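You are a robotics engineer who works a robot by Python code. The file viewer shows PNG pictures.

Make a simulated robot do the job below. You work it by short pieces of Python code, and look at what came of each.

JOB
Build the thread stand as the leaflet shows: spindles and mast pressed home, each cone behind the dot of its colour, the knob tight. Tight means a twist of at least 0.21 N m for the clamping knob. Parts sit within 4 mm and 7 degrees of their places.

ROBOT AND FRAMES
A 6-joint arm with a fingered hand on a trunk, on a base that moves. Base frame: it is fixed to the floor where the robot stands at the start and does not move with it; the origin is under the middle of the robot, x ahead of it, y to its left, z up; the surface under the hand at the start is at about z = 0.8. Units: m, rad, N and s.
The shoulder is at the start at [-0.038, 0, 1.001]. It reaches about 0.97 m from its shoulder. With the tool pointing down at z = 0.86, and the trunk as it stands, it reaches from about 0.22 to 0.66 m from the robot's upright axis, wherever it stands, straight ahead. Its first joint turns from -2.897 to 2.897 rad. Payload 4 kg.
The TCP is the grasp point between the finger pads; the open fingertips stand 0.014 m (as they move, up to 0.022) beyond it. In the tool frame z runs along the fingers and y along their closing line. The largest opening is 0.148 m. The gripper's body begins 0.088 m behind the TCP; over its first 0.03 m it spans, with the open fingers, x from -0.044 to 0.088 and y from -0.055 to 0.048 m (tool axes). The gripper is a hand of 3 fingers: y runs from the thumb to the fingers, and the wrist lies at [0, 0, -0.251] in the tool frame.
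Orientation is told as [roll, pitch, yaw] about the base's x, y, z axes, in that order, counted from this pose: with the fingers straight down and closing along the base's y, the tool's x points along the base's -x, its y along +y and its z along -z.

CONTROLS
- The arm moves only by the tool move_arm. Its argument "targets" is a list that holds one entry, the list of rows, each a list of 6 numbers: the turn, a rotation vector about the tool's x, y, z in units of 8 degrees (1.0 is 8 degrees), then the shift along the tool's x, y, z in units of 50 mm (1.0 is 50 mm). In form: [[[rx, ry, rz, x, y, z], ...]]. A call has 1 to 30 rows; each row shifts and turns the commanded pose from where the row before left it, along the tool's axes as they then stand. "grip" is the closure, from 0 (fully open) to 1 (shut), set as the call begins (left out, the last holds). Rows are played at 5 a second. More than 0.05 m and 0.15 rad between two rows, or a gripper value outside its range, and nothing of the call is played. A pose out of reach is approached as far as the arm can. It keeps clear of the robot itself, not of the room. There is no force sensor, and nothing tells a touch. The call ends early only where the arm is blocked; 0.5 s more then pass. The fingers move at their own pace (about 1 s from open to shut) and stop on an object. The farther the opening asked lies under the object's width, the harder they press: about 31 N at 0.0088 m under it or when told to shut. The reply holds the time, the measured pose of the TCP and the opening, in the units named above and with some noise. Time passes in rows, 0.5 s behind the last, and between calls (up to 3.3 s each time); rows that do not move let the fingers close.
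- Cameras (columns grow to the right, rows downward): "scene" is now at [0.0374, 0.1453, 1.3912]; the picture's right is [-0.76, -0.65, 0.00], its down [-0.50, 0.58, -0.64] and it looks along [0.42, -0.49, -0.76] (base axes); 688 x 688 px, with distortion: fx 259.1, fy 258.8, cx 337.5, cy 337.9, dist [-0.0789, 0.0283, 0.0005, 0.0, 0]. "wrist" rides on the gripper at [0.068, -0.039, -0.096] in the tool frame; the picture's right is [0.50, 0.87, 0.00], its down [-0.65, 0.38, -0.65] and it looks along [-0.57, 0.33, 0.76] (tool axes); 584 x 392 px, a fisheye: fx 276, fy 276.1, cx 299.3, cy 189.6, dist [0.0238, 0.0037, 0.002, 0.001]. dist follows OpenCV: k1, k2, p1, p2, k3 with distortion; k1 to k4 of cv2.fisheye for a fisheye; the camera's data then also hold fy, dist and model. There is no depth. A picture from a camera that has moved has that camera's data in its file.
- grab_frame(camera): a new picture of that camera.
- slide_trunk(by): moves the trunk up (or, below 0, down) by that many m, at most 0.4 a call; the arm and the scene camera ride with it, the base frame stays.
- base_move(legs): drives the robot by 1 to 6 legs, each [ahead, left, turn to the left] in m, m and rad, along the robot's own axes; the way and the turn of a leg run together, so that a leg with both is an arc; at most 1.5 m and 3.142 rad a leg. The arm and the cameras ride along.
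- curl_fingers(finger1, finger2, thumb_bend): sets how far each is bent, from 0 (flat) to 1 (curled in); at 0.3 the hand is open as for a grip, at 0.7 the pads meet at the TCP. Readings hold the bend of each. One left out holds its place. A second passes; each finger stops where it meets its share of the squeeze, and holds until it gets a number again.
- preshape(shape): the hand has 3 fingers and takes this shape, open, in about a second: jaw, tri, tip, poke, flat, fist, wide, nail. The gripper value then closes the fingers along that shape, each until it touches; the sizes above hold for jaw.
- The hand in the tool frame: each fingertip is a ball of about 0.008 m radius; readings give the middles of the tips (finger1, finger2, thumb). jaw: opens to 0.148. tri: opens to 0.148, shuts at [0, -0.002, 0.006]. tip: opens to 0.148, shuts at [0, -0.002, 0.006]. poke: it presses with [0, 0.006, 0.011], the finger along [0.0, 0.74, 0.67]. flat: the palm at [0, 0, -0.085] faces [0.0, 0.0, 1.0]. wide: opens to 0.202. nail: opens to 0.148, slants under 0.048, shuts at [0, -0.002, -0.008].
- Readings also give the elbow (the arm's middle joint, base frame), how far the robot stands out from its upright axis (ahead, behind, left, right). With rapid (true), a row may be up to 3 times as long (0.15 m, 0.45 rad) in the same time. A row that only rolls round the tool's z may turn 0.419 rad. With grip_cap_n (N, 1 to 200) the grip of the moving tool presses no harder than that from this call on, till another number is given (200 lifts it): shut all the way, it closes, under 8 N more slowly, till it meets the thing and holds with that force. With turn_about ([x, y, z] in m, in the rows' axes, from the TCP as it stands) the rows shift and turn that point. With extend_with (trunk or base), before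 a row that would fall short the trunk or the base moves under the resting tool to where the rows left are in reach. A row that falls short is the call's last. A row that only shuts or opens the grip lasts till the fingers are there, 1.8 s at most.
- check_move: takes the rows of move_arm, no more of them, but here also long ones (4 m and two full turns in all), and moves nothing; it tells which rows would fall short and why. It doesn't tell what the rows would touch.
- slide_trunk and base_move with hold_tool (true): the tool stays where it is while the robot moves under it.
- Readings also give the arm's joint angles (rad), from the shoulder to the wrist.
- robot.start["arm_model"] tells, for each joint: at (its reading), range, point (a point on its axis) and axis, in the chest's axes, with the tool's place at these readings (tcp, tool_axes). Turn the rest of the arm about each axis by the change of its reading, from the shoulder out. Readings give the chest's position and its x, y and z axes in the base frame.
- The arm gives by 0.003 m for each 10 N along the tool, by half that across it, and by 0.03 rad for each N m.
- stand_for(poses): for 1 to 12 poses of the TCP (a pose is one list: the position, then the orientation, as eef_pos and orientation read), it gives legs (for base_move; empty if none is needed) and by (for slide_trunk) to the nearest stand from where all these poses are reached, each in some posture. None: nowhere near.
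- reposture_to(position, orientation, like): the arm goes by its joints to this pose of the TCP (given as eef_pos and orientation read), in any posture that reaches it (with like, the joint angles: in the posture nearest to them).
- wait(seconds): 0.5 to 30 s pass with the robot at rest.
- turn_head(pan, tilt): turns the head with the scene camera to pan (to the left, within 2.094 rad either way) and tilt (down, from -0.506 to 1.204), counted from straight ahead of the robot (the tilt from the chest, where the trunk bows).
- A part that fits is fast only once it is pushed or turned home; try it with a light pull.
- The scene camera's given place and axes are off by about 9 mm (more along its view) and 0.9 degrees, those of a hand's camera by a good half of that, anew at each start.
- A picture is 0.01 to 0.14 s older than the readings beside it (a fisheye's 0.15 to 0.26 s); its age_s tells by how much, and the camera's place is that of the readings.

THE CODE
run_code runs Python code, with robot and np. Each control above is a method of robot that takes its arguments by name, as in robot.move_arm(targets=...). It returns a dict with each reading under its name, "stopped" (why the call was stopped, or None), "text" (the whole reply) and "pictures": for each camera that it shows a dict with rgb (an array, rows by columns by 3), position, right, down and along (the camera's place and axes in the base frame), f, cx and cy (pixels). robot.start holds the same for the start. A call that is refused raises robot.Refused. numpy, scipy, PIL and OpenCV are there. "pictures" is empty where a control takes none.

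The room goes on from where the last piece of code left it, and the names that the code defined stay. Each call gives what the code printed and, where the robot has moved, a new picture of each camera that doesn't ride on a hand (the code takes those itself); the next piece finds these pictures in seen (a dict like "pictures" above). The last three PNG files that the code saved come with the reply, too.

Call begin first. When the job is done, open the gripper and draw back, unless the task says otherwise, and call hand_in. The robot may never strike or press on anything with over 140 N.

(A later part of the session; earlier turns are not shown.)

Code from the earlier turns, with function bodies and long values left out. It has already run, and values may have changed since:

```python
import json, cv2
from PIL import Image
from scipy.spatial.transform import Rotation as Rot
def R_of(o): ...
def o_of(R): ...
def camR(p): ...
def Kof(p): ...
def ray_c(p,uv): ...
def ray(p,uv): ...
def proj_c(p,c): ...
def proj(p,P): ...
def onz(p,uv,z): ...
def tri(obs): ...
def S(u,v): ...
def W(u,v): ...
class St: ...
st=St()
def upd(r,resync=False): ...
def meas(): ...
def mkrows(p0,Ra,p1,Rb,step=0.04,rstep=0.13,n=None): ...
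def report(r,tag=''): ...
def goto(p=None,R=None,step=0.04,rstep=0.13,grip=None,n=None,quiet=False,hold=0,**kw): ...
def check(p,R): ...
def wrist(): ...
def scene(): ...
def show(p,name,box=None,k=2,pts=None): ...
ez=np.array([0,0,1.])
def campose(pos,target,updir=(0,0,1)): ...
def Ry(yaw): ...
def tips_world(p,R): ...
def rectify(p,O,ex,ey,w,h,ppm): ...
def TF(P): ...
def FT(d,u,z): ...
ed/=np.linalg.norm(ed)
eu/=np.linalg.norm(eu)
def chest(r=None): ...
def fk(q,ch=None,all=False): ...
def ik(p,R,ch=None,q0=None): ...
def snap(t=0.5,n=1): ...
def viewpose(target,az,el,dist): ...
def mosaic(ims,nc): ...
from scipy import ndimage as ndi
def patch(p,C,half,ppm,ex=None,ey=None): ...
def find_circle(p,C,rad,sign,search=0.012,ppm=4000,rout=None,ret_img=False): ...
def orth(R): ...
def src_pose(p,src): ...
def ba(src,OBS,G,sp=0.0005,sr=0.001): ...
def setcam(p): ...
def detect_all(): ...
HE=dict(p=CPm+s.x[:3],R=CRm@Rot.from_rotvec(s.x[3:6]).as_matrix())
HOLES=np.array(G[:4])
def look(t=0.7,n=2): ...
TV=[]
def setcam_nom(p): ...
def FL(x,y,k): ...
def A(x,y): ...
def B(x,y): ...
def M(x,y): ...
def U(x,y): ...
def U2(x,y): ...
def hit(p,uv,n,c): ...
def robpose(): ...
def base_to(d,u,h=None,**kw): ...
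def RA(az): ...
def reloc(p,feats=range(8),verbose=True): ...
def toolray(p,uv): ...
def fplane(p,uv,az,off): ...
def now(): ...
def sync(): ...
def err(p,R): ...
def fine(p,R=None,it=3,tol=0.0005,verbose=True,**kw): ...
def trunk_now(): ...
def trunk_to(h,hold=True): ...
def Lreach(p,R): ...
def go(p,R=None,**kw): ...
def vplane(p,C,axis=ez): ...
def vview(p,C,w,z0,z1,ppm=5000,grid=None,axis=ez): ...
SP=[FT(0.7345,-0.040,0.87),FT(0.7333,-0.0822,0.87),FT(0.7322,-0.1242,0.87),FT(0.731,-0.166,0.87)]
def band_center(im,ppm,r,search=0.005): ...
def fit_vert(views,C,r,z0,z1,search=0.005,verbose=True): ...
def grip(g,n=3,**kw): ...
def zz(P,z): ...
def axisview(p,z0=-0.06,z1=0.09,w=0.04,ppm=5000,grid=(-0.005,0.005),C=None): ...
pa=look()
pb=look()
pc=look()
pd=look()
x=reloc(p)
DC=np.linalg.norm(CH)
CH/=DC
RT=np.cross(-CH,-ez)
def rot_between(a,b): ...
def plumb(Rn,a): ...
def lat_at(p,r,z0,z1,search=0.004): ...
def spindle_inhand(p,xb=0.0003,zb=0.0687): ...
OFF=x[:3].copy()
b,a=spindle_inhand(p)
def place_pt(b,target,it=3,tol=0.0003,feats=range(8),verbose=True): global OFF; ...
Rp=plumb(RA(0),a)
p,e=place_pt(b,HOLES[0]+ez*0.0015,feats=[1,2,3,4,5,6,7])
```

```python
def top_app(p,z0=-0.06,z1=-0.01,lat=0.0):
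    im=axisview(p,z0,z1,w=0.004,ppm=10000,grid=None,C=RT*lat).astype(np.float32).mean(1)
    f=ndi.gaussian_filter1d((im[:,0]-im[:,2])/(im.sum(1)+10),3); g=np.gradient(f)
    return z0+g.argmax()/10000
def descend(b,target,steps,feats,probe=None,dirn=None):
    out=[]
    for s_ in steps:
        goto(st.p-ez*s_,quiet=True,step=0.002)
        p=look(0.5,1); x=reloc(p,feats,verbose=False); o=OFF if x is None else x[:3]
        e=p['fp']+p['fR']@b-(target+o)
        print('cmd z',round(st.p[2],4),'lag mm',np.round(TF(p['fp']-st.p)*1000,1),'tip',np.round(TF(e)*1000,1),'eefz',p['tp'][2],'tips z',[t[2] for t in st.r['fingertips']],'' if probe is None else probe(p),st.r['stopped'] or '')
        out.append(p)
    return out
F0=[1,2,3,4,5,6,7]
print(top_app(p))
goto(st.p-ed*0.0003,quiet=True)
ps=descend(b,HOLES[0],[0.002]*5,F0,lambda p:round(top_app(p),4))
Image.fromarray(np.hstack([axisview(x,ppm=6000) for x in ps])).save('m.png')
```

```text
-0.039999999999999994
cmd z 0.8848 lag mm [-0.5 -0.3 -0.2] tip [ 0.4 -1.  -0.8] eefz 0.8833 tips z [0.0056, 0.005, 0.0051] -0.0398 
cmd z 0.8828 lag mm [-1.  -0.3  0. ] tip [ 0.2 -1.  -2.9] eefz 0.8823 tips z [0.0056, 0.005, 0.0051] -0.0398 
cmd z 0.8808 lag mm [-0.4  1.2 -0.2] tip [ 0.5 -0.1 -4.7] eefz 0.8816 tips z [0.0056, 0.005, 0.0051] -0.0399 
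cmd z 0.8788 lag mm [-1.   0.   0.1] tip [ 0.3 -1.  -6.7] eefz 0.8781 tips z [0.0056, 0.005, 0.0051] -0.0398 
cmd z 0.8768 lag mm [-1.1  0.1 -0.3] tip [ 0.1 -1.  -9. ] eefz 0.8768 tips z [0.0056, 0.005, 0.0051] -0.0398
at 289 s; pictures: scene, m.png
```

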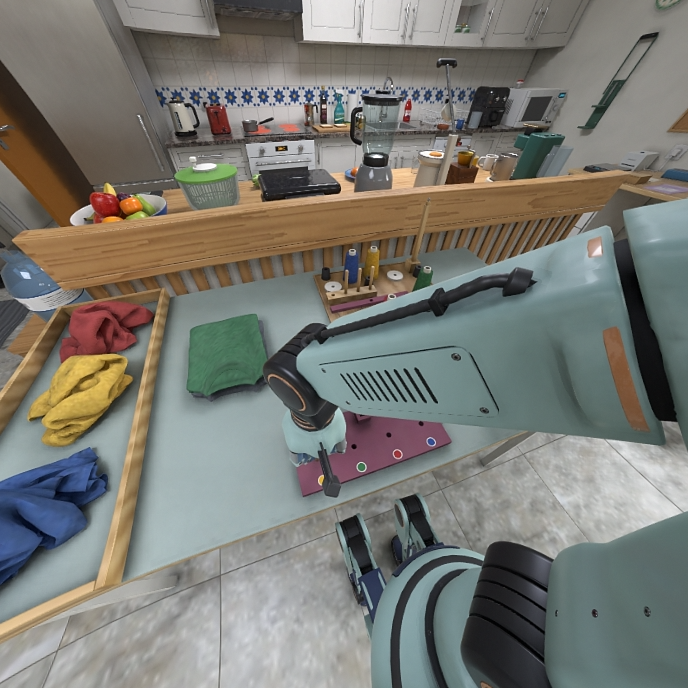

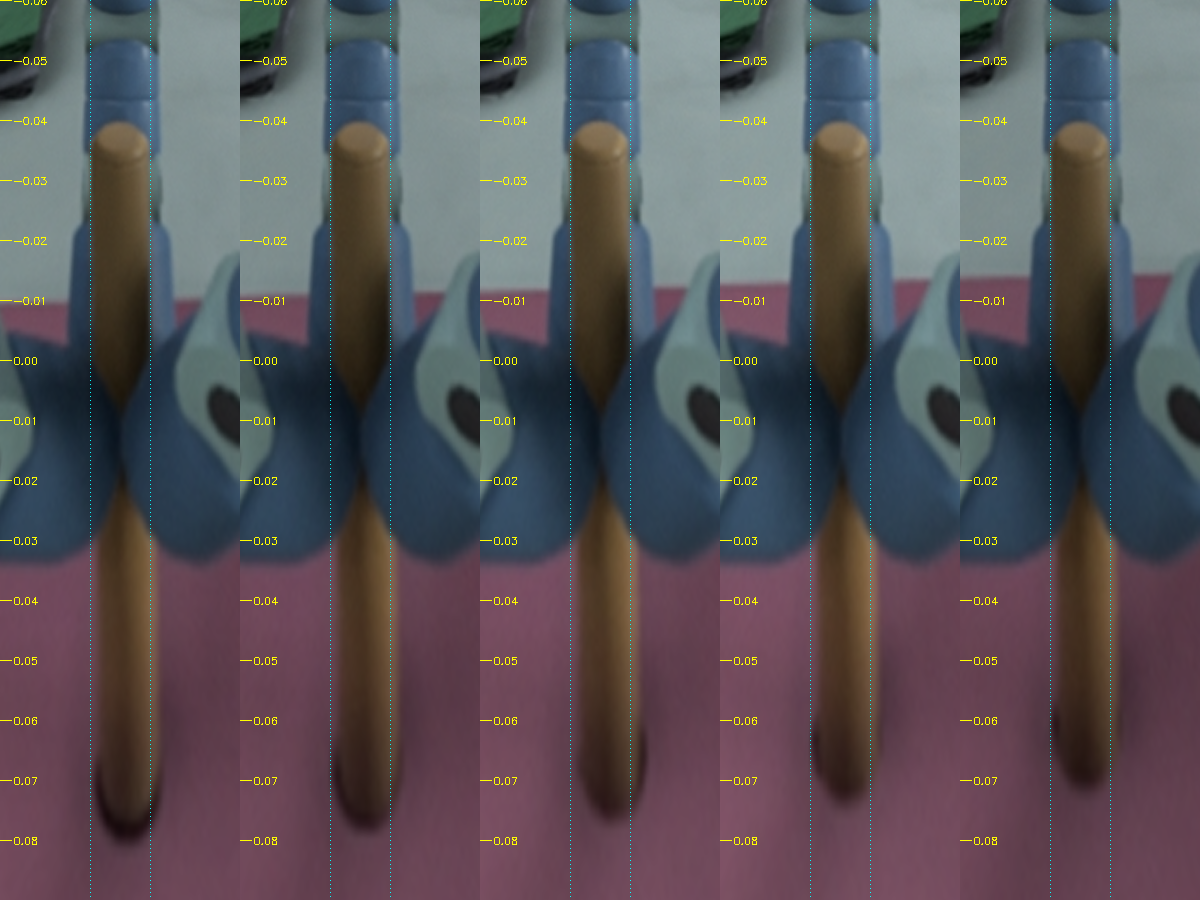

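```python
ps=descend(b,HOLES[0],[0.002]*6,F0,lambda p:round(top_app(p),4))
Image.fromarray(np.hstack([axisview(x,ppm=6000) for x in ps])).save('m.png')
```

```text
cmd z 0.8748 lag mm [-1.4 -0.4 -0.8] tip [  0.2  -1.  -11. ] eefz 0.874 tips z [0.0056, 0.005, 0.0051] -0.0398 
cmd z 0.8728 lag mm [-1.4  0.1  0.4] tip [ -0.   -0.6 -12.3] eefz 0.8709 tips z [0.0056, 0.005, 0.0051] -0.0399 
cmd z 0.8708 lag mm [-1.1  0.7  2.2] tip [ -0.2  -0.4 -12.6] eefz 0.8705 tips z [0.0056, 0.005, 0.0051] -0.0403 
cmd z 0.8688 lag mm [-3.2  0.5  3.5] tip [  0.   -0.5 -13.1] eefz 0.872 tips z [0.0056, 0.005, 0.0051] -0.0407 
cmd z 0.8668 lag mm [-3.  -0.1  4.9] tip [  0.2  -0.8 -13.4] eefz 0.8717 tips z [0.0056, 0.005, 0.0054] -0.041 
cmd z 0.8648 lag mm [-3.   0.6  7.1] tip [  0.2  -0.5 -13.6] eefz 0.8709 tips z [0.0046, 0.005, 0.0039] -0.0414
at 294 s; pictures: scene, m.png
```

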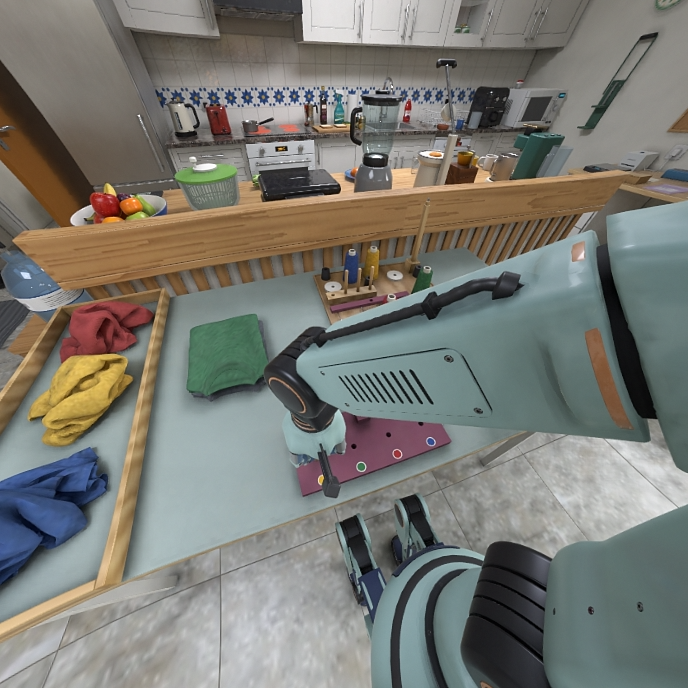

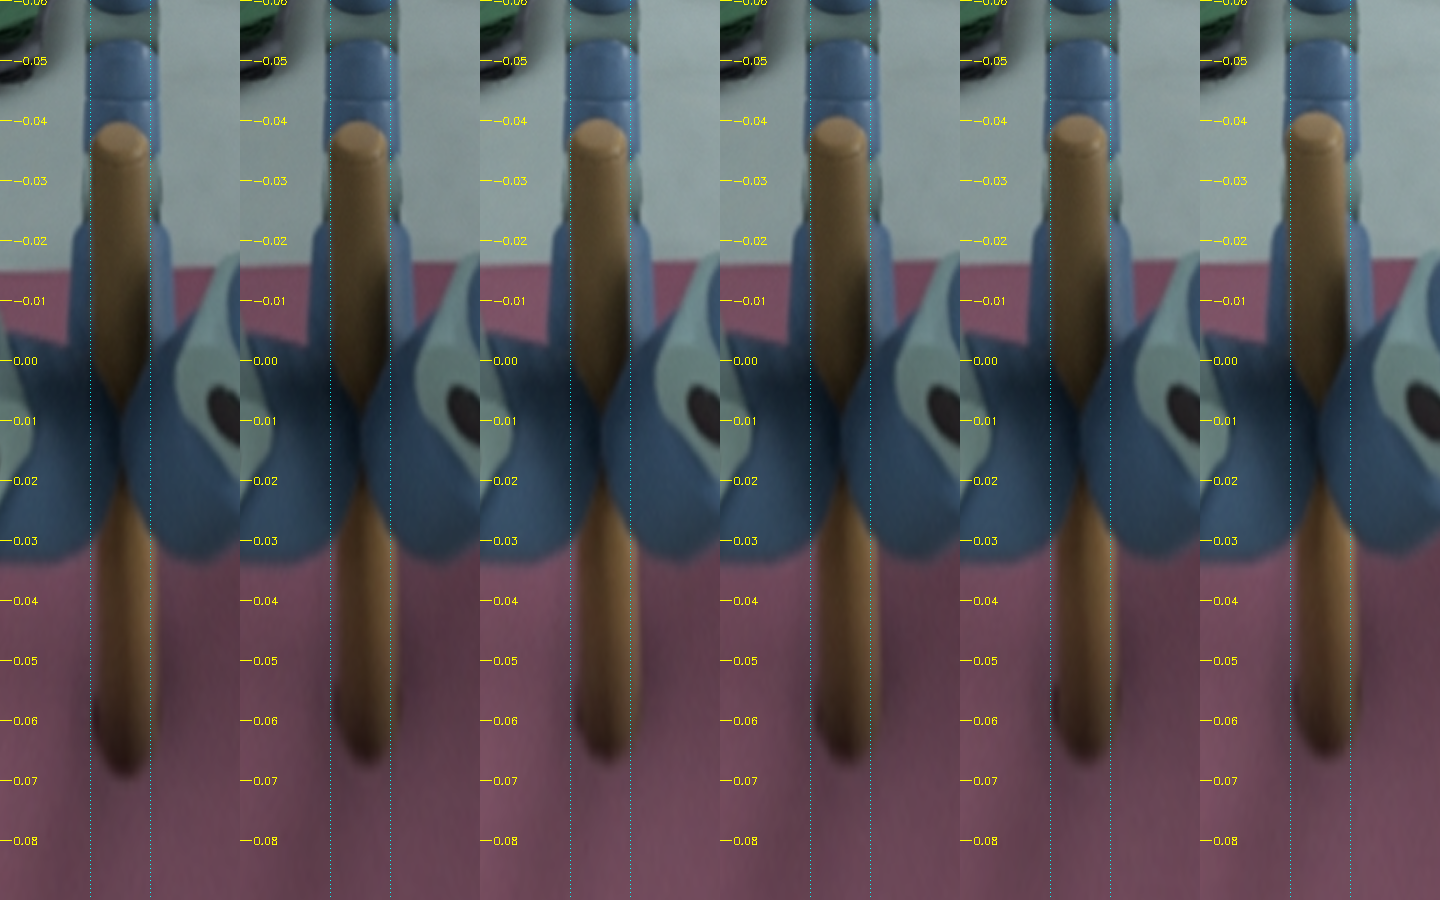

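```python
ps=descend(b,HOLES[0],[0.002]*3,F0,lambda p:round(top_app(p),4))
print('unload')
lag=(now()[0]-st.p)[2]
ps+=descend(b,HOLES[0],[-lag,-0.001,-0.001,-0.001],F0,lambda p:round(top_app(p),4))
for p_ in ps[-3:]: reloc(p_,F0)
Image.fromarray(np.hstack([axisview(x,ppm=6000) for x in ps])).save('m.png')
```

```text
cmd z 0.8628 lag mm [-3.1  0.3  8.6] tip [  0.   -0.5 -14. ] eefz 0.8706 tips z [0.0046, 0.005, 0.0039] -0.0417 
cmd z 0.8608 lag mm [-3.5 -0.5  9.7] tip [  0.3  -0.7 -14.2] eefz 0.8708 tips z [0.0046, 0.005, 0.0039] -0.042 
cmd z 0.8588 lag mm [-3.4 -0.8 11. ] tip [  0.4  -0.5 -15.1] eefz 0.8689 tips z [0.0046, 0.005, 0.0039] -0.0426 
unload
cmd z 0.8698 lag mm [-2.   0.1  1.6] tip [  0.2  -0.8 -13.8] eefz 0.8713 tips z [0.0046, 0.005, 0.0039] -0.0414 
cmd z 0.8708 lag mm [-2.4 -0.1  0.5] tip [ -0.   -0.8 -13.8] eefz 0.8716 tips z [0.0046, 0.005, 0.0039] -0.0412 
cmd z 0.8718 lag mm [-2.  -0.2  0. ] tip [  0.1  -1.3 -13.4] eefz 0.8717 tips z [0.0046, 0.005, 0.0039] -0.041 
cmd z 0.8728 lag mm [-2.   0.  -0.9] tip [  0.   -1.  -13.4] eefz 0.8717 tips z [0.0046, 0.005, 0.0039] -0.041 
reloc [1, 2, 3, 4, 5, 6] d,u,z mm [1.59 0.52 0.29] yaw -0.0005 px 0.07
reloc [1, 2, 3, 4, 5, 6] d,u,z mm [1.89 1.01 0.45] yaw 0.0003 px 0.07
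reloc [1, 2, 3, 4, 5, 6] d,u,z mm [2.03 0.94 0.49] yaw -0.0008 px 0.06
at 301 s; pictures: scene, m.png
```

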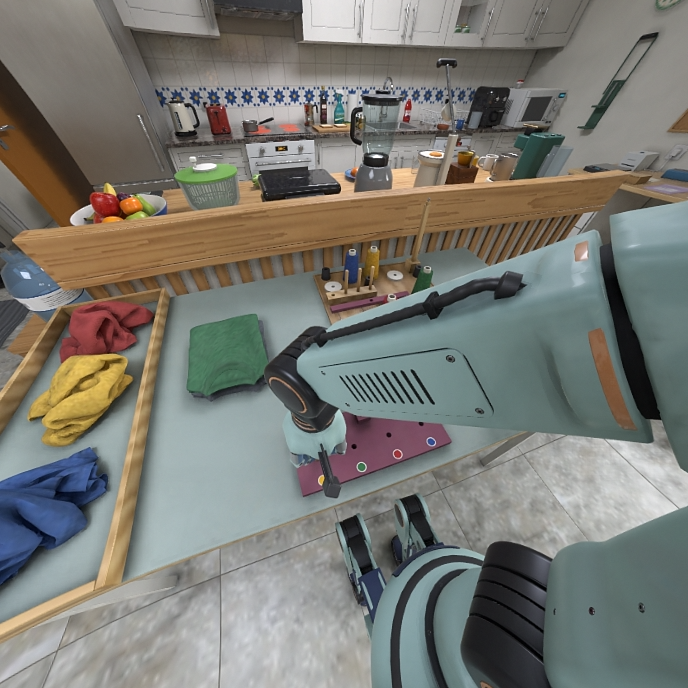

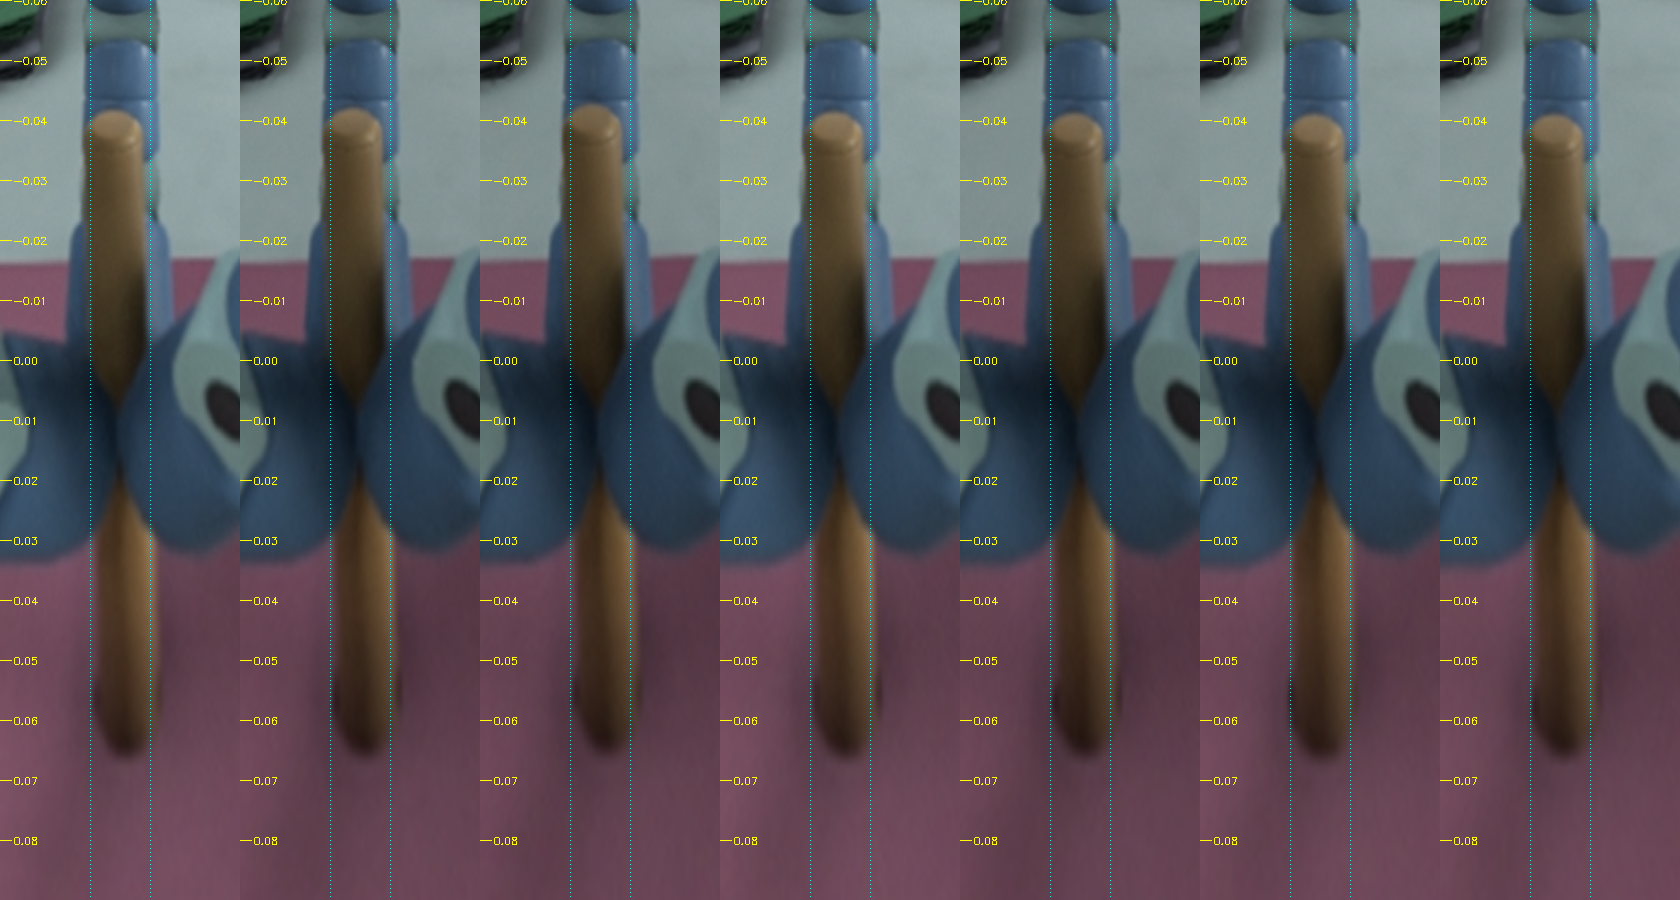

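```python
ps=descend(b,HOLES[0],[-0.001,-0.001,-0.001],F0,lambda p:round(top_app(p),4))
for p_ in ps[-3:]: reloc(p_,F0)
```

```text
cmd z 0.8738 lag mm [-2.2  0.6 -1.9] tip [ -0.2  -0.8 -13.1] eefz 0.8716 tips z [0.0046, 0.005, 0.0039] -0.0408 
cmd z 0.8748 lag mm [-2.6  0.6 -2.8] tip [ -0.3  -0.7 -13.1] eefz 0.8718 tips z [0.0046, 0.005, 0.0053] -0.0406 
cmd z 0.8758 lag mm [-1.2  0.3 -0.4] tip [ 0.9 -0.9 -9.8] eefz 0.8751 tips z [0.0046, 0.005, 0.0044] -0.0411 
reloc [1, 2, 3, 4, 5, 6] d,u,z mm [2.04 1.28 0.21] yaw -0.0004 px 0.07
reloc [1, 2, 3, 4, 5, 6] d,u,z mm [1.7  1.13 0.3 ] yaw 0.0015 px 0.05
reloc [1, 2, 3, 4, 5, 6] d,u,z mm [1.9  1.03 0.5 ] yaw -0.0003 px 0.05
at 304 s; pictures: scene
```

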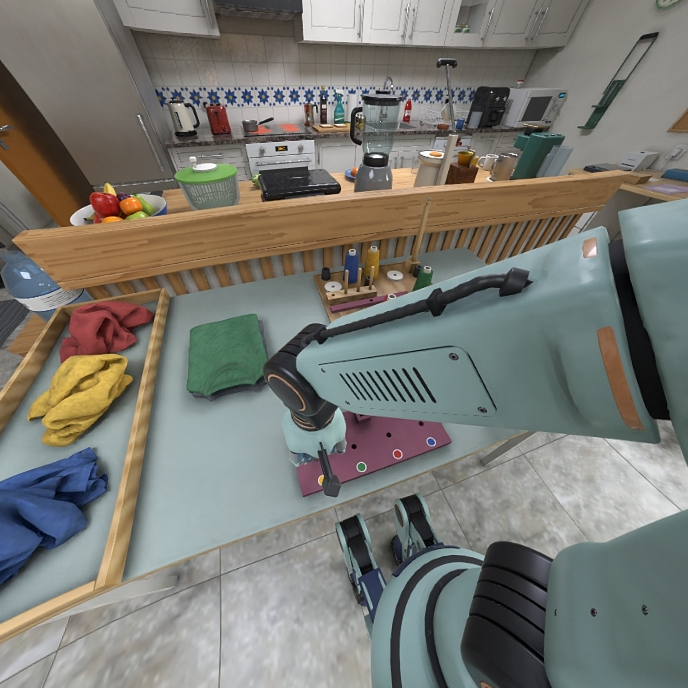

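```python
ps=descend(b,HOLES[0],[0.002,0.002,0.002,0.003,0.003],F0,lambda p:round(top_app(p),4))
print('unload')
lag=(now()[0]-st.p)[2]
ps+=descend(b,HOLES[0],[-lag,-0.001,-0.001],F0,lambda p:round(top_app(p),4))
```

```text
cmd z 0.8738 lag mm [-2.9 -0.2 -0.9] tip [ -0.5  -1.5 -12.1] eefz 0.8726 tips z [0.0046, 0.005, 0.0044] -0.041 
cmd z 0.8718 lag mm [-2.3 -0.1 -0.1] tip [ -0.2  -0.9 -13.3] eefz 0.871 tips z [0.0046, 0.005, 0.0044] -0.0409 
cmd z 0.8698 lag mm [-2.2  0.3  1.7] tip [ -0.3  -0.8 -13.7] eefz 0.8707 tips z [0.0046, 0.005, 0.0044] -0.0413 
cmd z 0.8668 lag mm [-2.2 -0.6  4.1] tip [  0.   -1.1 -14.2] eefz 0.8709 tips z [0.0046, 0.005, 0.0044] -0.0417 
cmd z 0.8638 lag mm [-2.3 -0.4  6.3] tip [  0.1  -0.9 -14.6] eefz 0.8705 tips z [0.0046, 0.005, 0.0044] -0.0421 
unload
cmd z 0.8702 lag mm [-2.8 -0.3  1.1] tip [ -0.2  -1.2 -13.8] eefz 0.8713 tips z [0.0046, 0.005, 0.0044] -0.0413 
cmd z 0.8712 lag mm [-2.7 -0.2  0. ] tip [ -0.5  -1.2 -13.6] eefz 0.872 tips z [0.0046, 0.005, 0.0044] -0.0411 
cmd z 0.8722 lag mm [-2.9  0.2 -0.4] tip [ -0.3  -1.  -13.5] eefz 0.8721 tips z [0.0046, 0.005, 0.0044] -0.0409
at 312 s; pictures: scene
```

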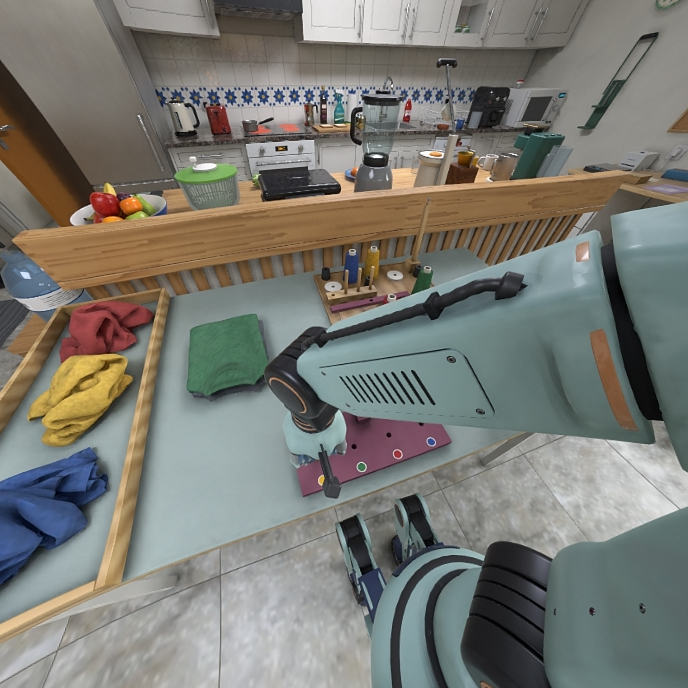

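```python
ps=descend(b,HOLES[0],[-0.001,-0.0005],F0,lambda p:round(top_app(p),4))
```

```text
cmd z 0.8732 lag mm [-2.8 -0.1 -1.8] tip [ -0.5  -0.9 -13.5] eefz 0.8723 tips z [0.0046, 0.005, 0.0044] -0.0408 
cmd z 0.8737 lag mm [-2.8 -0.1 -2.3] tip [ -0.4  -0.9 -13.5] eefz 0.8723 tips z [0.0046, 0.005, 0.0044] -0.0408
at 314 s; pictures: scene
```

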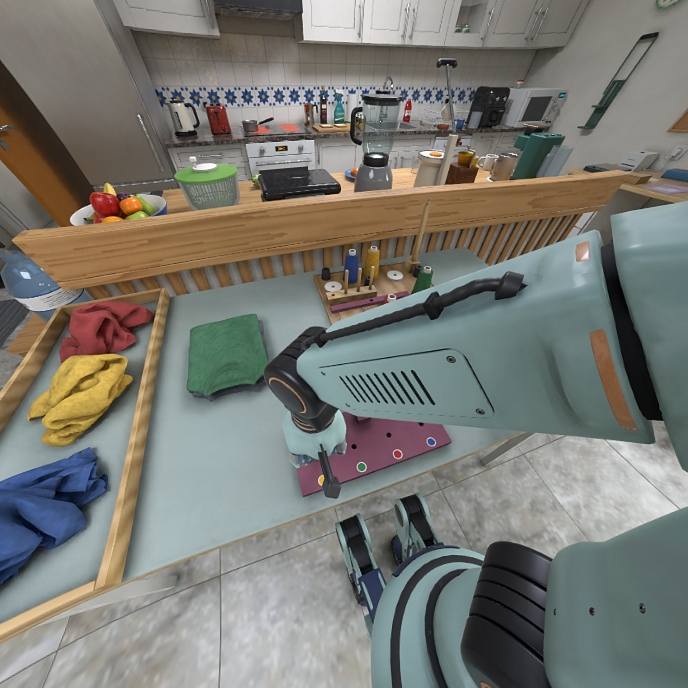

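```python
goto(st.p-ez*0.009,step=0.002,quiet=True); goto(st.p+ez*0.005,step=0.002)
grip(0.8,n=4)
go(st.p+ez*0.07,step=0.02,quiet=True)
go(FT(0.25,0.12,0.96),RA(0),quiet=True); p1=look(); x1=reloc(p1,F0)
go(FT(0.268,0.155,0.96),RA(-85),quiet=True); p2=look(); x2=reloc(p2,F0)
Image.fromarray(np.hstack([vview(p,HOLES[0]+x[:3],0.03,0.80,0.92,8000,[-0.005,0.005]) for p,x in ((p1,x1),(p2,x2))])).save('m.png')
```

```text
t 316.2 pos [0.299  0.0203 0.8709] ori [ 0.025  0.009 -0.919] err mm [-3.3  0.9  1.2] rot [-0.002  0.001  0.002] open 0.0066 stop None
grip 0.8 open 0.0312 tips [ 19.7  12.1   5.5 -20.2  11.9   5.3  -0.1 -22.5   6.3] stop None
reloc [1, 2, 3, 4, 5, 6, 7] d,u,z mm [ 1.39  1.12 -0.16] yaw 0.0 px 0.07
reloc: too few [(1, array([295.1602, 172.3055])), (4, array([255.0239, 102.4832]))]
Traceback (most recent call last):
  File "code44", line 7, in <module>
    Image.fromarray(np.hstack([vview(p,HOLES[0]+x[:3],0.03,0.80,0.92,8000,[-0.005,0.005]) for p,x in ((p1,x1),(p2,x2))])).save('m.png')
                                                ~^^^^
TypeError: 'NoneType' object is not subscriptable
at 324 s; pictures: scene
```

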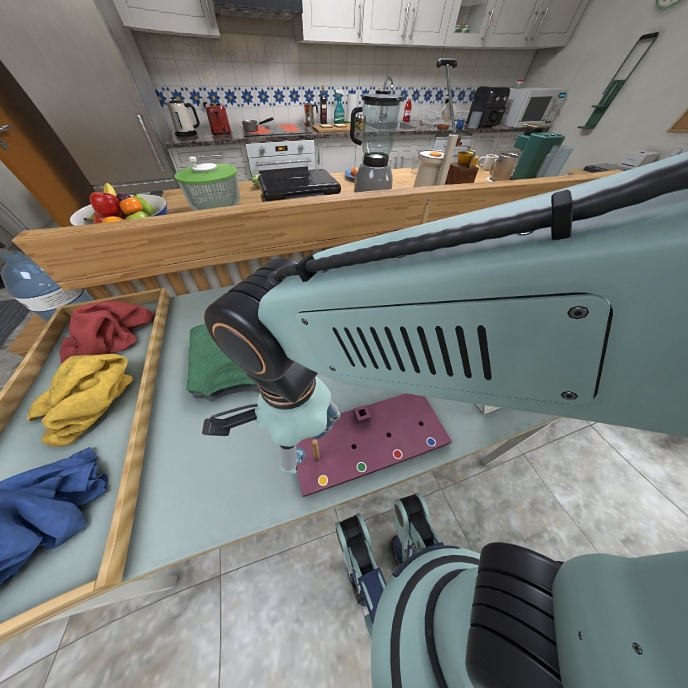

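```python
Image.fromarray(np.hstack([vview(p,HOLES[0]+x1[:3],0.03,0.80,0.92,8000,[-0.005,0.005]) for p in (p1,p2)])).save('m.png')
```

```text
at 324 s; pictures: m.png
```

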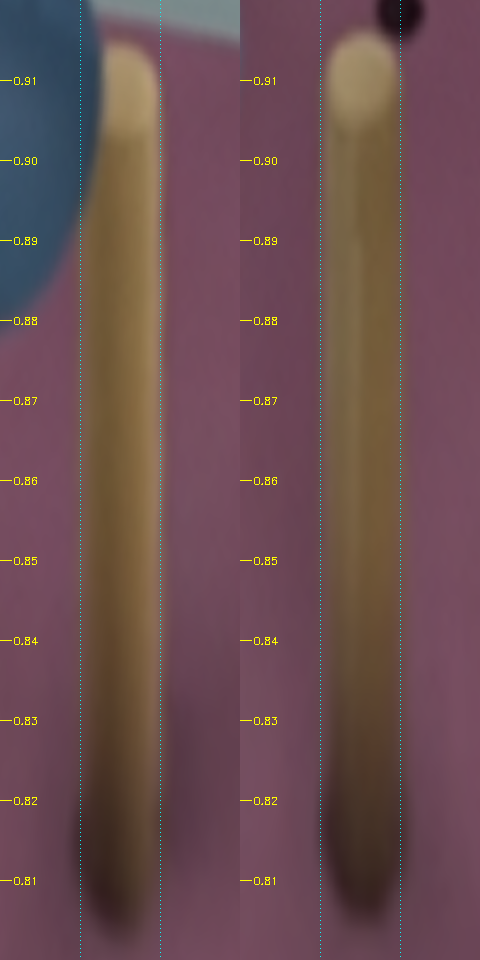

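```python
def moveto(P,**kw):
    """relative move so that the measured (FK) TCP ends at P"""
    return go(st.p+(np.array(P)-now()[0]),quiet=True,**kw)
def pick_spindle(i):
    go(FT(0.40,0.03,1.0),RA(0),quiet=True)
    base_to(0.105,-0.06); grip(0.6,n=1)
    C=SP[i]; u=TF(C)[1]
    vs=[]
    go(FT(0.66,u+0.01,0.97),RA(0),quiet=True)
    for d_,u_,az in [(0.715,u,15),(0.725,u+0.012,-65)]:
        go(FT(d_,u_,0.95),RA(az),quiet=True); vs.append(look())
    C=fit_vert(vs,C,0.005,0.85,0.895,search=0.006)
    grip(0.8,n=2)
    go(zz(C,0.935),RA(-45),quiet=True); fine(zz(C,0.935),it=1)
    moveto(zz(C,0.875),step=0.015); fine(zz(C,0.875),it=2)
    pa=look(); la=lat_at(pa,0.005,-0.02,0.04); ta=top_app(pa); print('before: lat',la,'top',ta)
    assert abs(la)<0.002 and abs(ta+0.0377)<0.0025
    grip(1.0,n=6); pb=look()
    go(st.p+ez*0.012,step=0.004,quiet=True); go(st.p+ez*0.028,step=0.007,quiet=True); pd=look()
    print('after: top',top_app(pd),'open',st.r['opening'])
    Image.fromarray(np.hstack([vview(v,C,0.03,0.81,0.92,int(900/0.11)+1,[-0.005,0.005])[:900] for v in vs]+[axisview(x,ppm=6000)[:900] for x in (pa,pb,pd)])).save('m.png')
    show(pd['rgb'][::-1,::-1],'w.png',k=1.5)
pick_spindle(1)
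```

```text
base (array([ 0.1072, -0.06  ]), -0.399) stop None t 328.3 tcp [0.4852 0.001  1.0004]
grip 0.6 open 0.0593 tips [ 31.9  18.    5.9 -30.8  19.    5.1   0.4 -37.1   6.1] stop None
offs [2.3 1.3] res [-0. -0.] -> [ 0.733  -0.0815  0.87  ]
grip 0.8 open 0.0309 tips [ 18.    9.7   4.7 -17.5  10.3   5.9  -0.8 -21.5   4.9] stop None
fine it 0 err [-0.01 -0.59 -0.16] [-0.0026  0.004   0.0024]
fine it 1 err [ 1.04 -1.21  0.09] [-0.0028  0.002   0.0016]
before: lat -0.0008 top -0.038599999999999995
grip 1.0 open 0.0001 tips [ 3.2  2.7  5.1 -9.7 -0.6  5.6 -0.4 -4.6  4.8] stop None
after: top -0.0375 open 0.0001
at 348 s; pictures: scene, m.png, w.png
```

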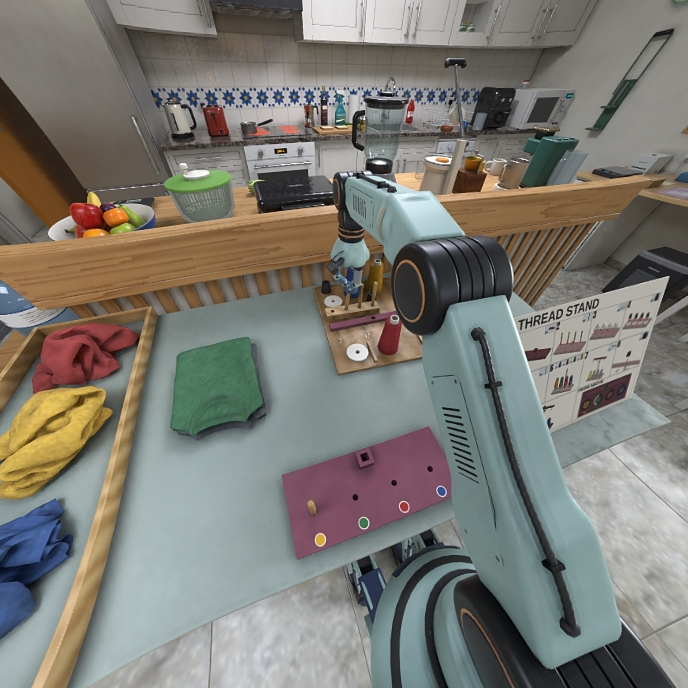

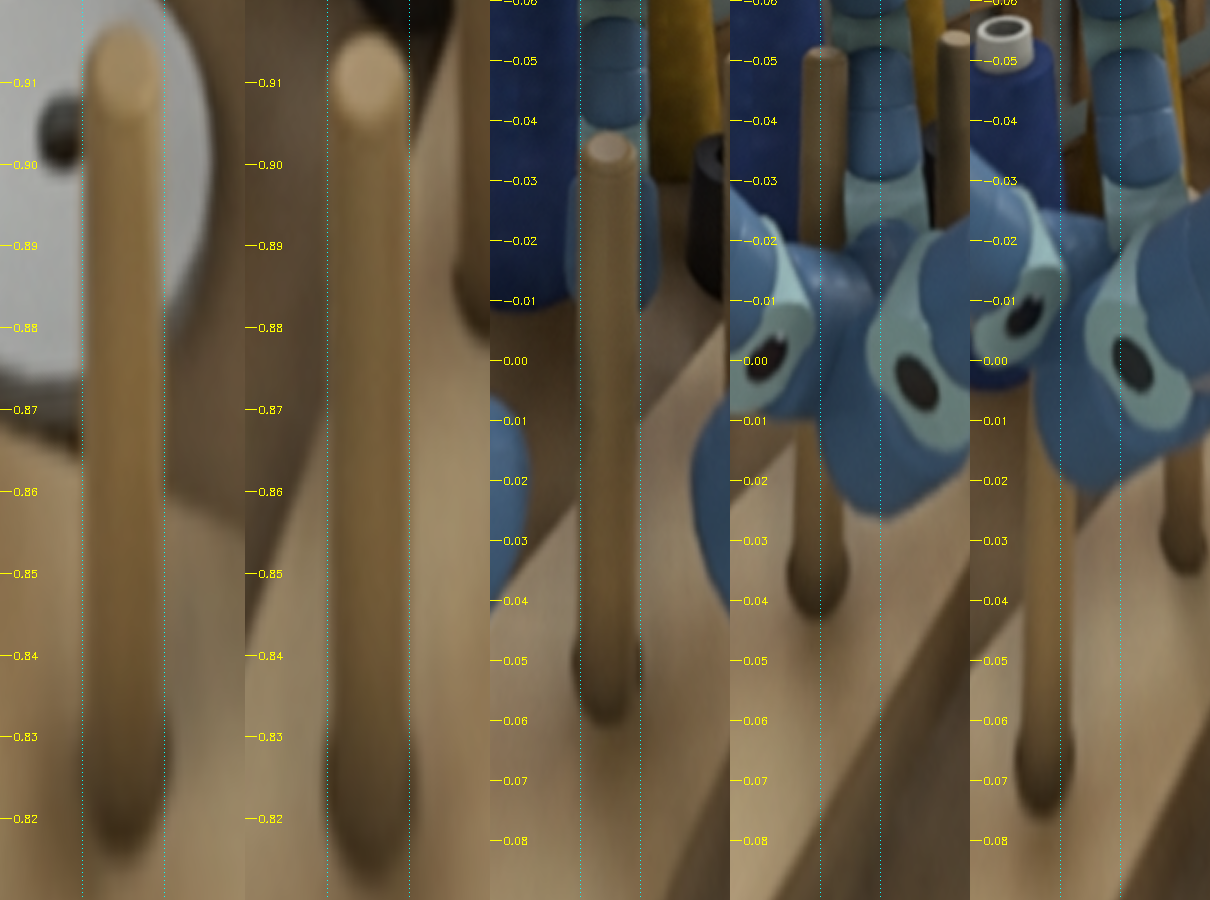

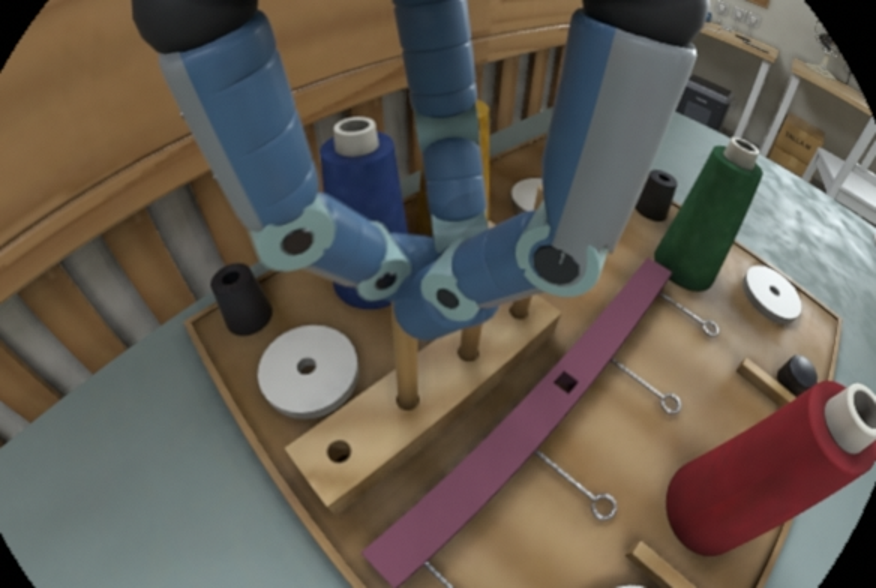

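```python
print(st.r['fingertips'],st.r['bend'],err(st.p,st.R))
go(st.p+ez*0.025,step=0.008)
grip(0.6,n=3)
RV=[]
for d_,u_,z_,az in [(0.71,-0.03,0.96,-65),(0.68,-0.09,0.96,0),(0.68,-0.14,0.97,30)]:
    go(FT(d_,u_,z_),RA(az),quiet=True); RV.append(look())
Image.fromarray(mosaic([cv2.resize(p['rgb'][::-1,::-1],None,fx=1.5,fy=1.5,interpolation=cv2.INTER_CUBIC) for p in RV],2)).save('m.png')
Image.fromarray(np.hstack([rectify(p,FT(0.92,0.04,0.812),-eu,-ed,0.46,0.42,1800) for p in (TV[2],RV[1])])).save('t.png')
```

```text
[[-0.0126, 0.0061, -0.0021], [-0.0079, -0.0112, 0.0025], [0.0003, 0.002, 0.0029]] [0.77, 0.73, 0.71] (array([-0.0009, -0.001 , -0.0003]), array([-0.0009,  0.0047,  0.0021]))
 t 351.9 pos [ 0.6449 -0.359   0.94  ] ori [-0.002 -0.002 -1.703] err mm [ 0.2 -0.5 -0.6] rot [-0.002  0.002  0.003] open 0.0001 stop None
grip 0.6 open 0.0589 tips [ 32.1  19.5   5.7 -32.9  19.    7.4   0.1 -37.9   5.8] stop None
at 360 s; pictures: scene, m.png, t.png
```

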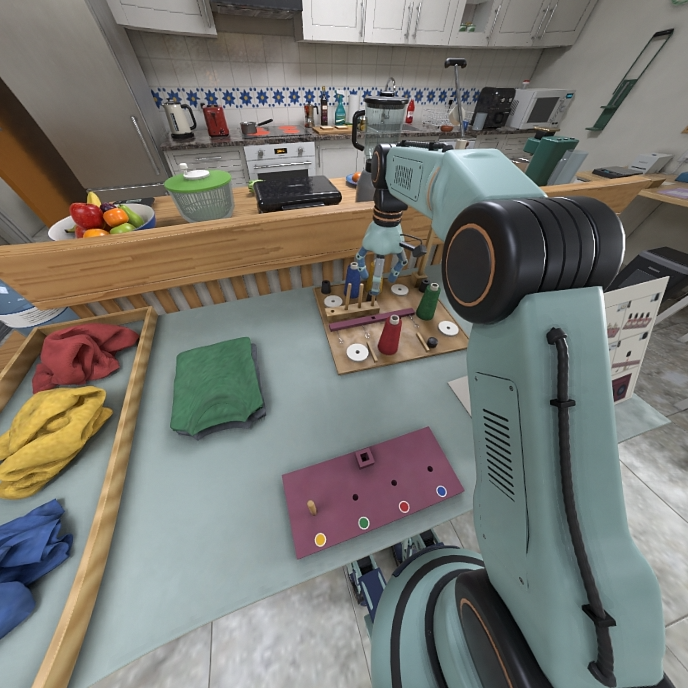

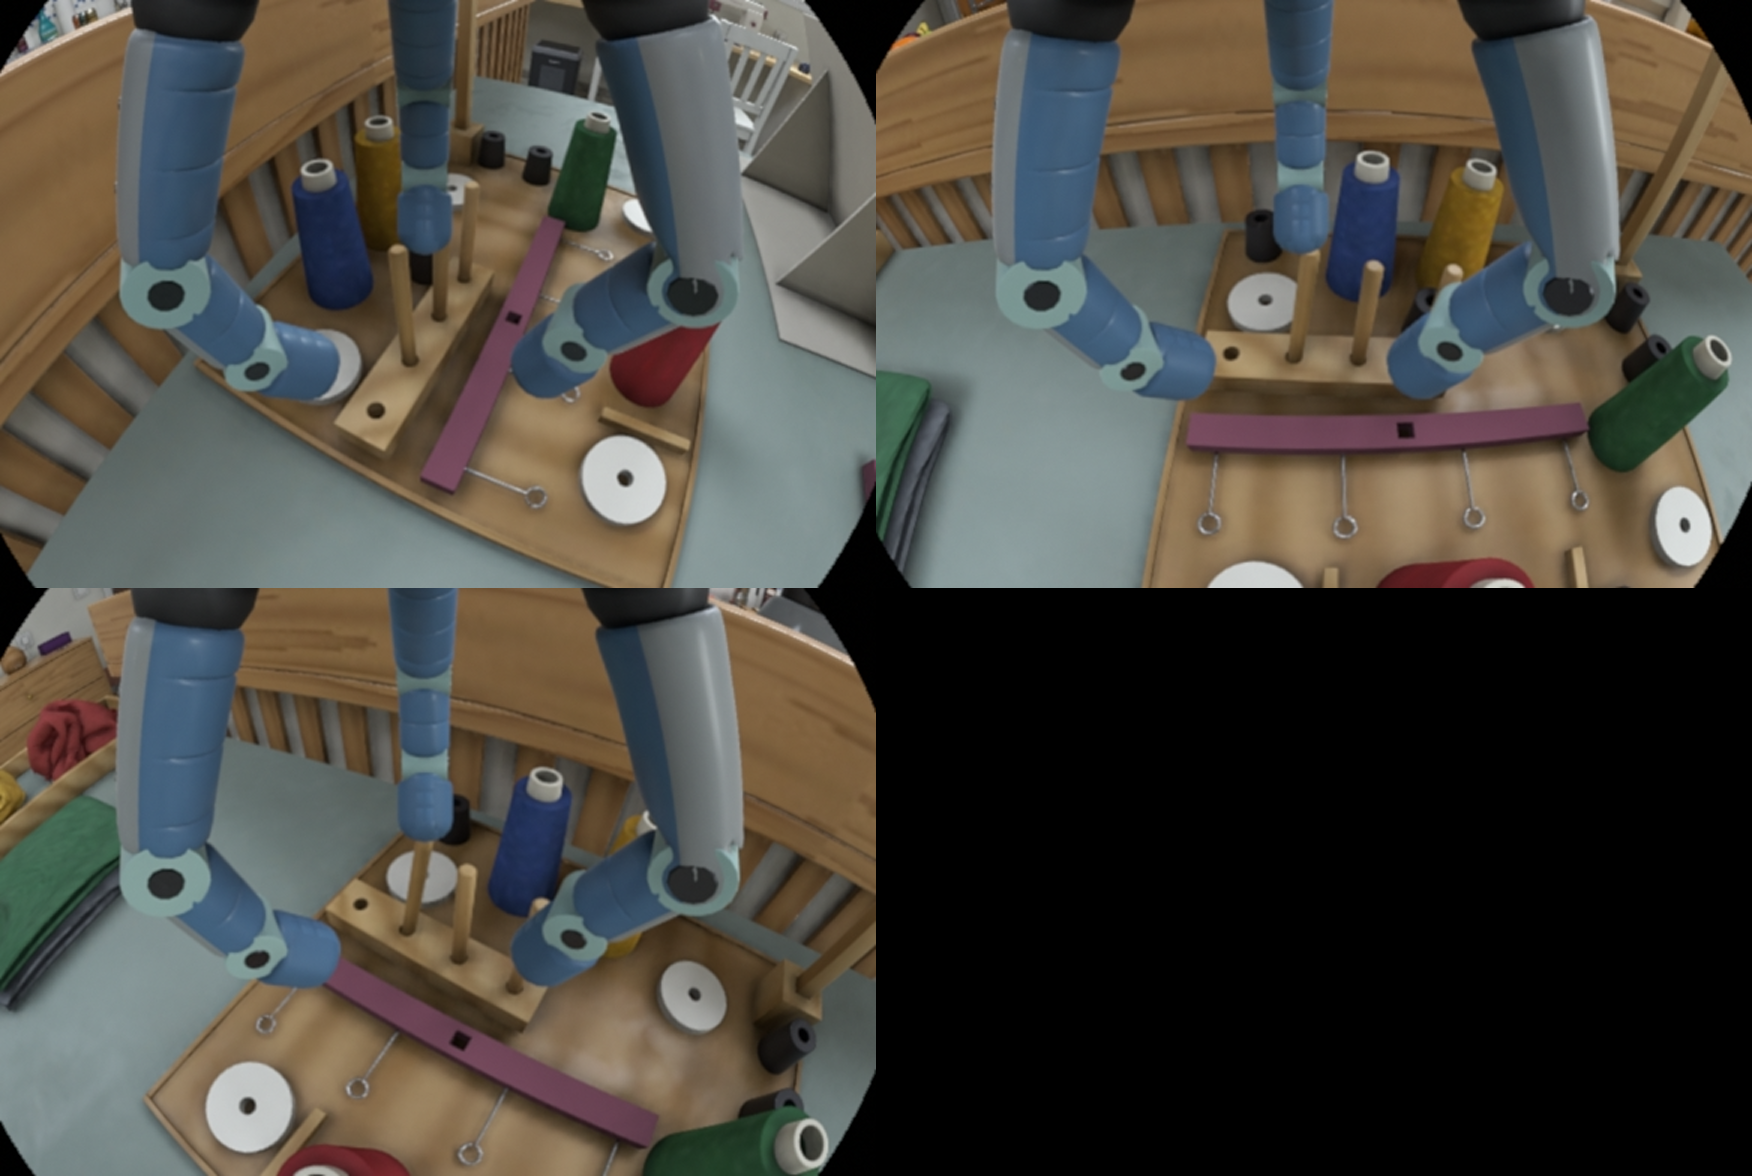

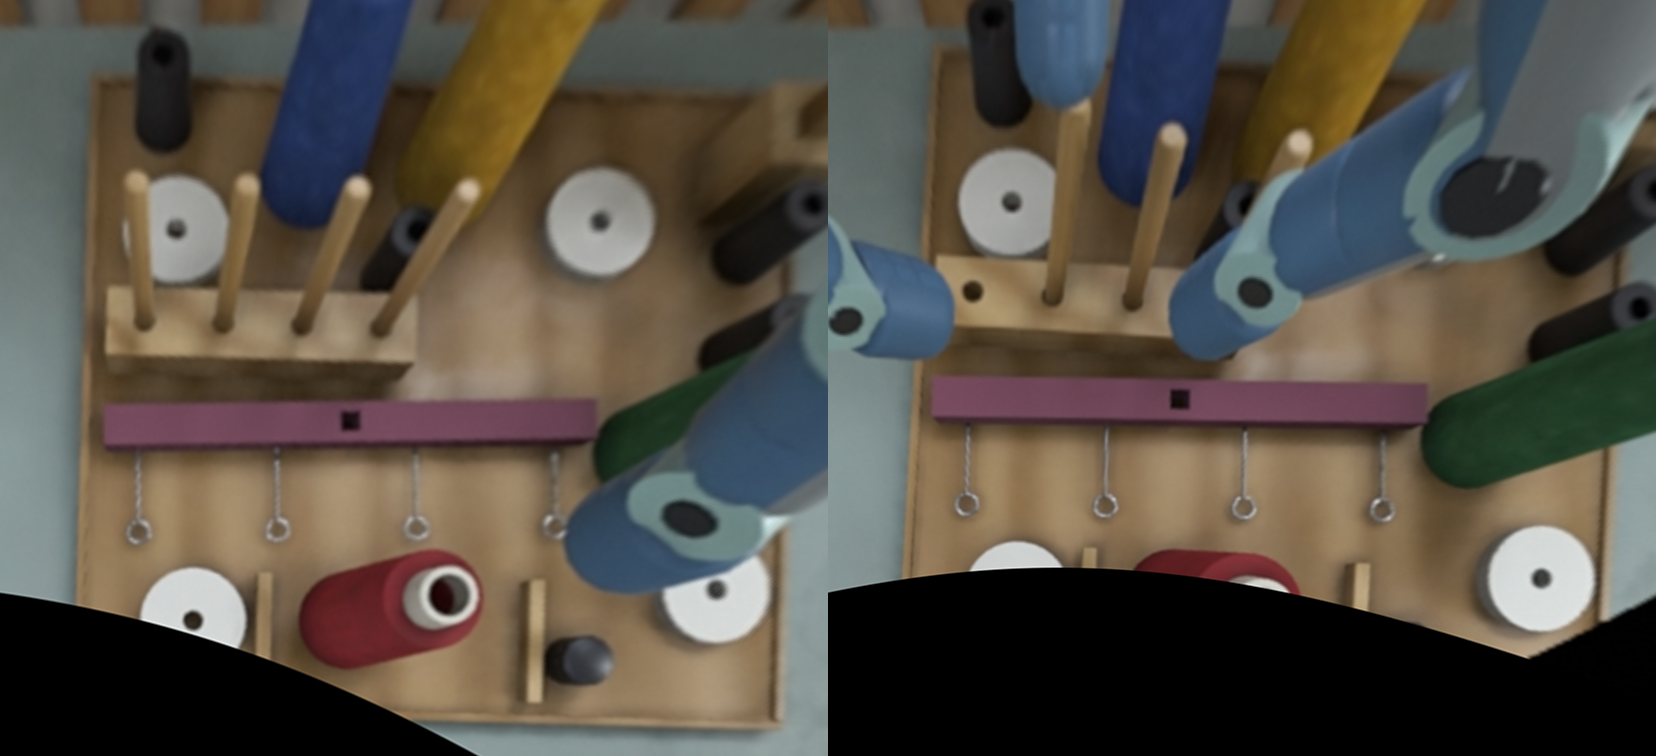

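```python
SP[1]=FT(0.7465,-0.083,0.87); SP[2]=FT(0.744,-0.125,0.87); SP[3]=FT(0.7415,-0.167,0.87)
Image.fromarray(mosaic([vview(p,C,0.03,0.81,0.92,6000,[-0.005,0.005]) for C in SP[1:] for p in RV],9)).save('m.png')
```

```text
at 360 s; pictures: m.png
```

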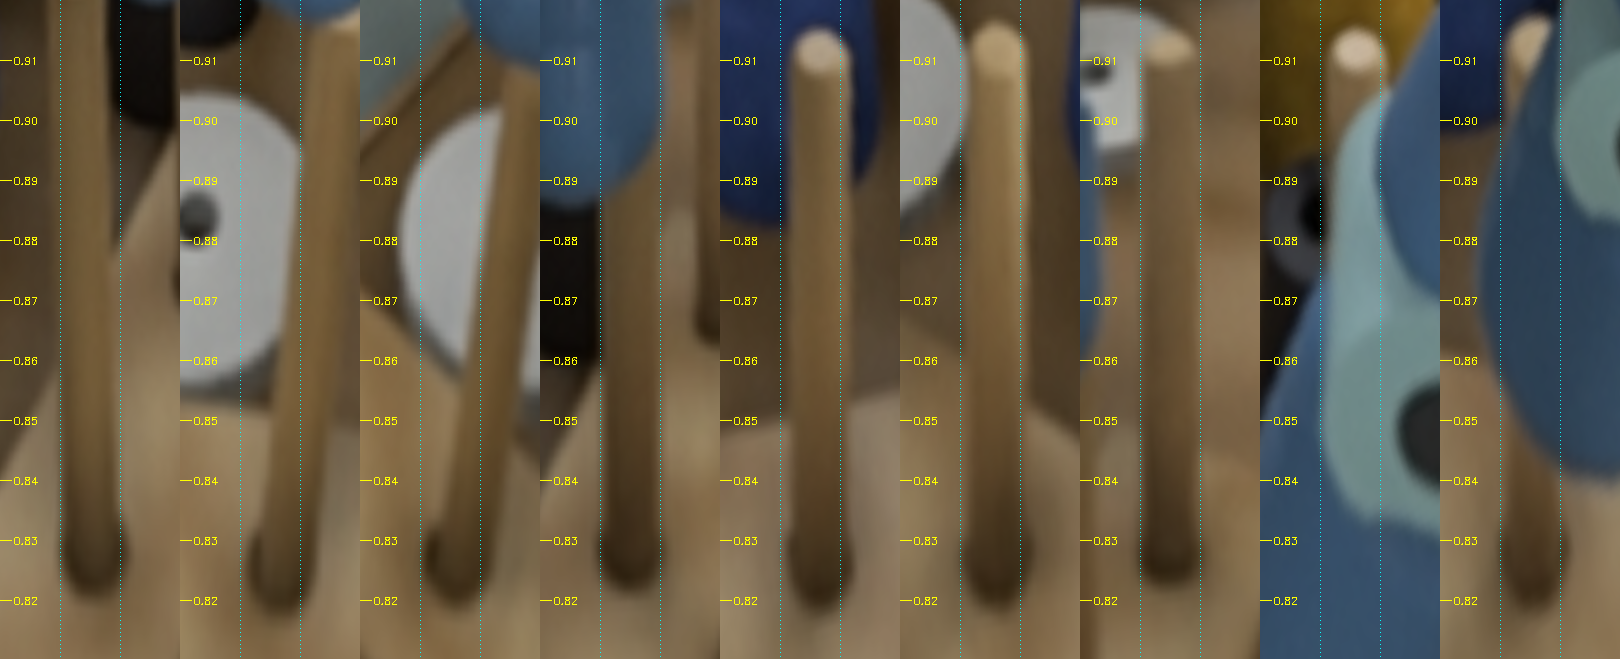

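```python
def approach_spindle(C,azs=(15,-65),azg=-45,zg=0.875):
    grip(0.6,n=1)
    go(zz(C,0.945),RA(azs[0]),quiet=True); vs=[look()]
    for az in azs[1:]:
        go(st.p,RA(az),quiet=True); vs.append(look())
    C=fit_vert(vs,C,0.005,0.855,0.89,search=0.005)
    go(st.p,RA(azg),quiet=True); grip(0.8,n=2)
    moveto(zz(C,0.925),step=0.015); fine(zz(C,0.925),it=2)
    moveto(zz(C,zg),step=0.015); fine(zz(C,zg),it=3)
    pa=look(); print('before: lat',lat_at(pa,0.005,-0.02,0.03),'top',top_app(pa))
    return C,vs,pa
C,vs,pa=approach_spindle(SP[3],azs=(20,-40,-100),azg=-45)
Image.fromarray(np.hstack([vview(v,C,0.03,0.81,0.92,int(900/0.11)+1,[-0.005,0.005])[:900] for v in vs]+[axisview(x,ppm=6000)[:900] for x in (pa,)])).save('m.png')
show(pa['rgb'][::-1,::-1],'w.png',k=1.5)
```

```text
grip 0.6 open 0.0589 tips [ 32.1  19.5   5.7 -32.9  19.    7.4   0.1 -37.9   5.8] stop None
offs [ 2.6  0.4 -1.4] res [ 0.26 -0.26  0.27] -> [ 0.7429 -0.169   0.87  ]
grip 0.8 open 0.0286 tips [ 18.8  10.6   6.6 -19.3  10.6   5.5   0.4 -22.9   5.6] stop None
fine it 1 err [-0.17  0.05 -0.37] [-0.0036 -0.0006 -0.0053]
fine it 2 err [ 1.03 -0.05  0.26] [-0.0035 -0.0005 -0.0049]
before: lat 0.0002 top -0.037599999999999995
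at 377 s; pictures: scene, m.png, w.png
```

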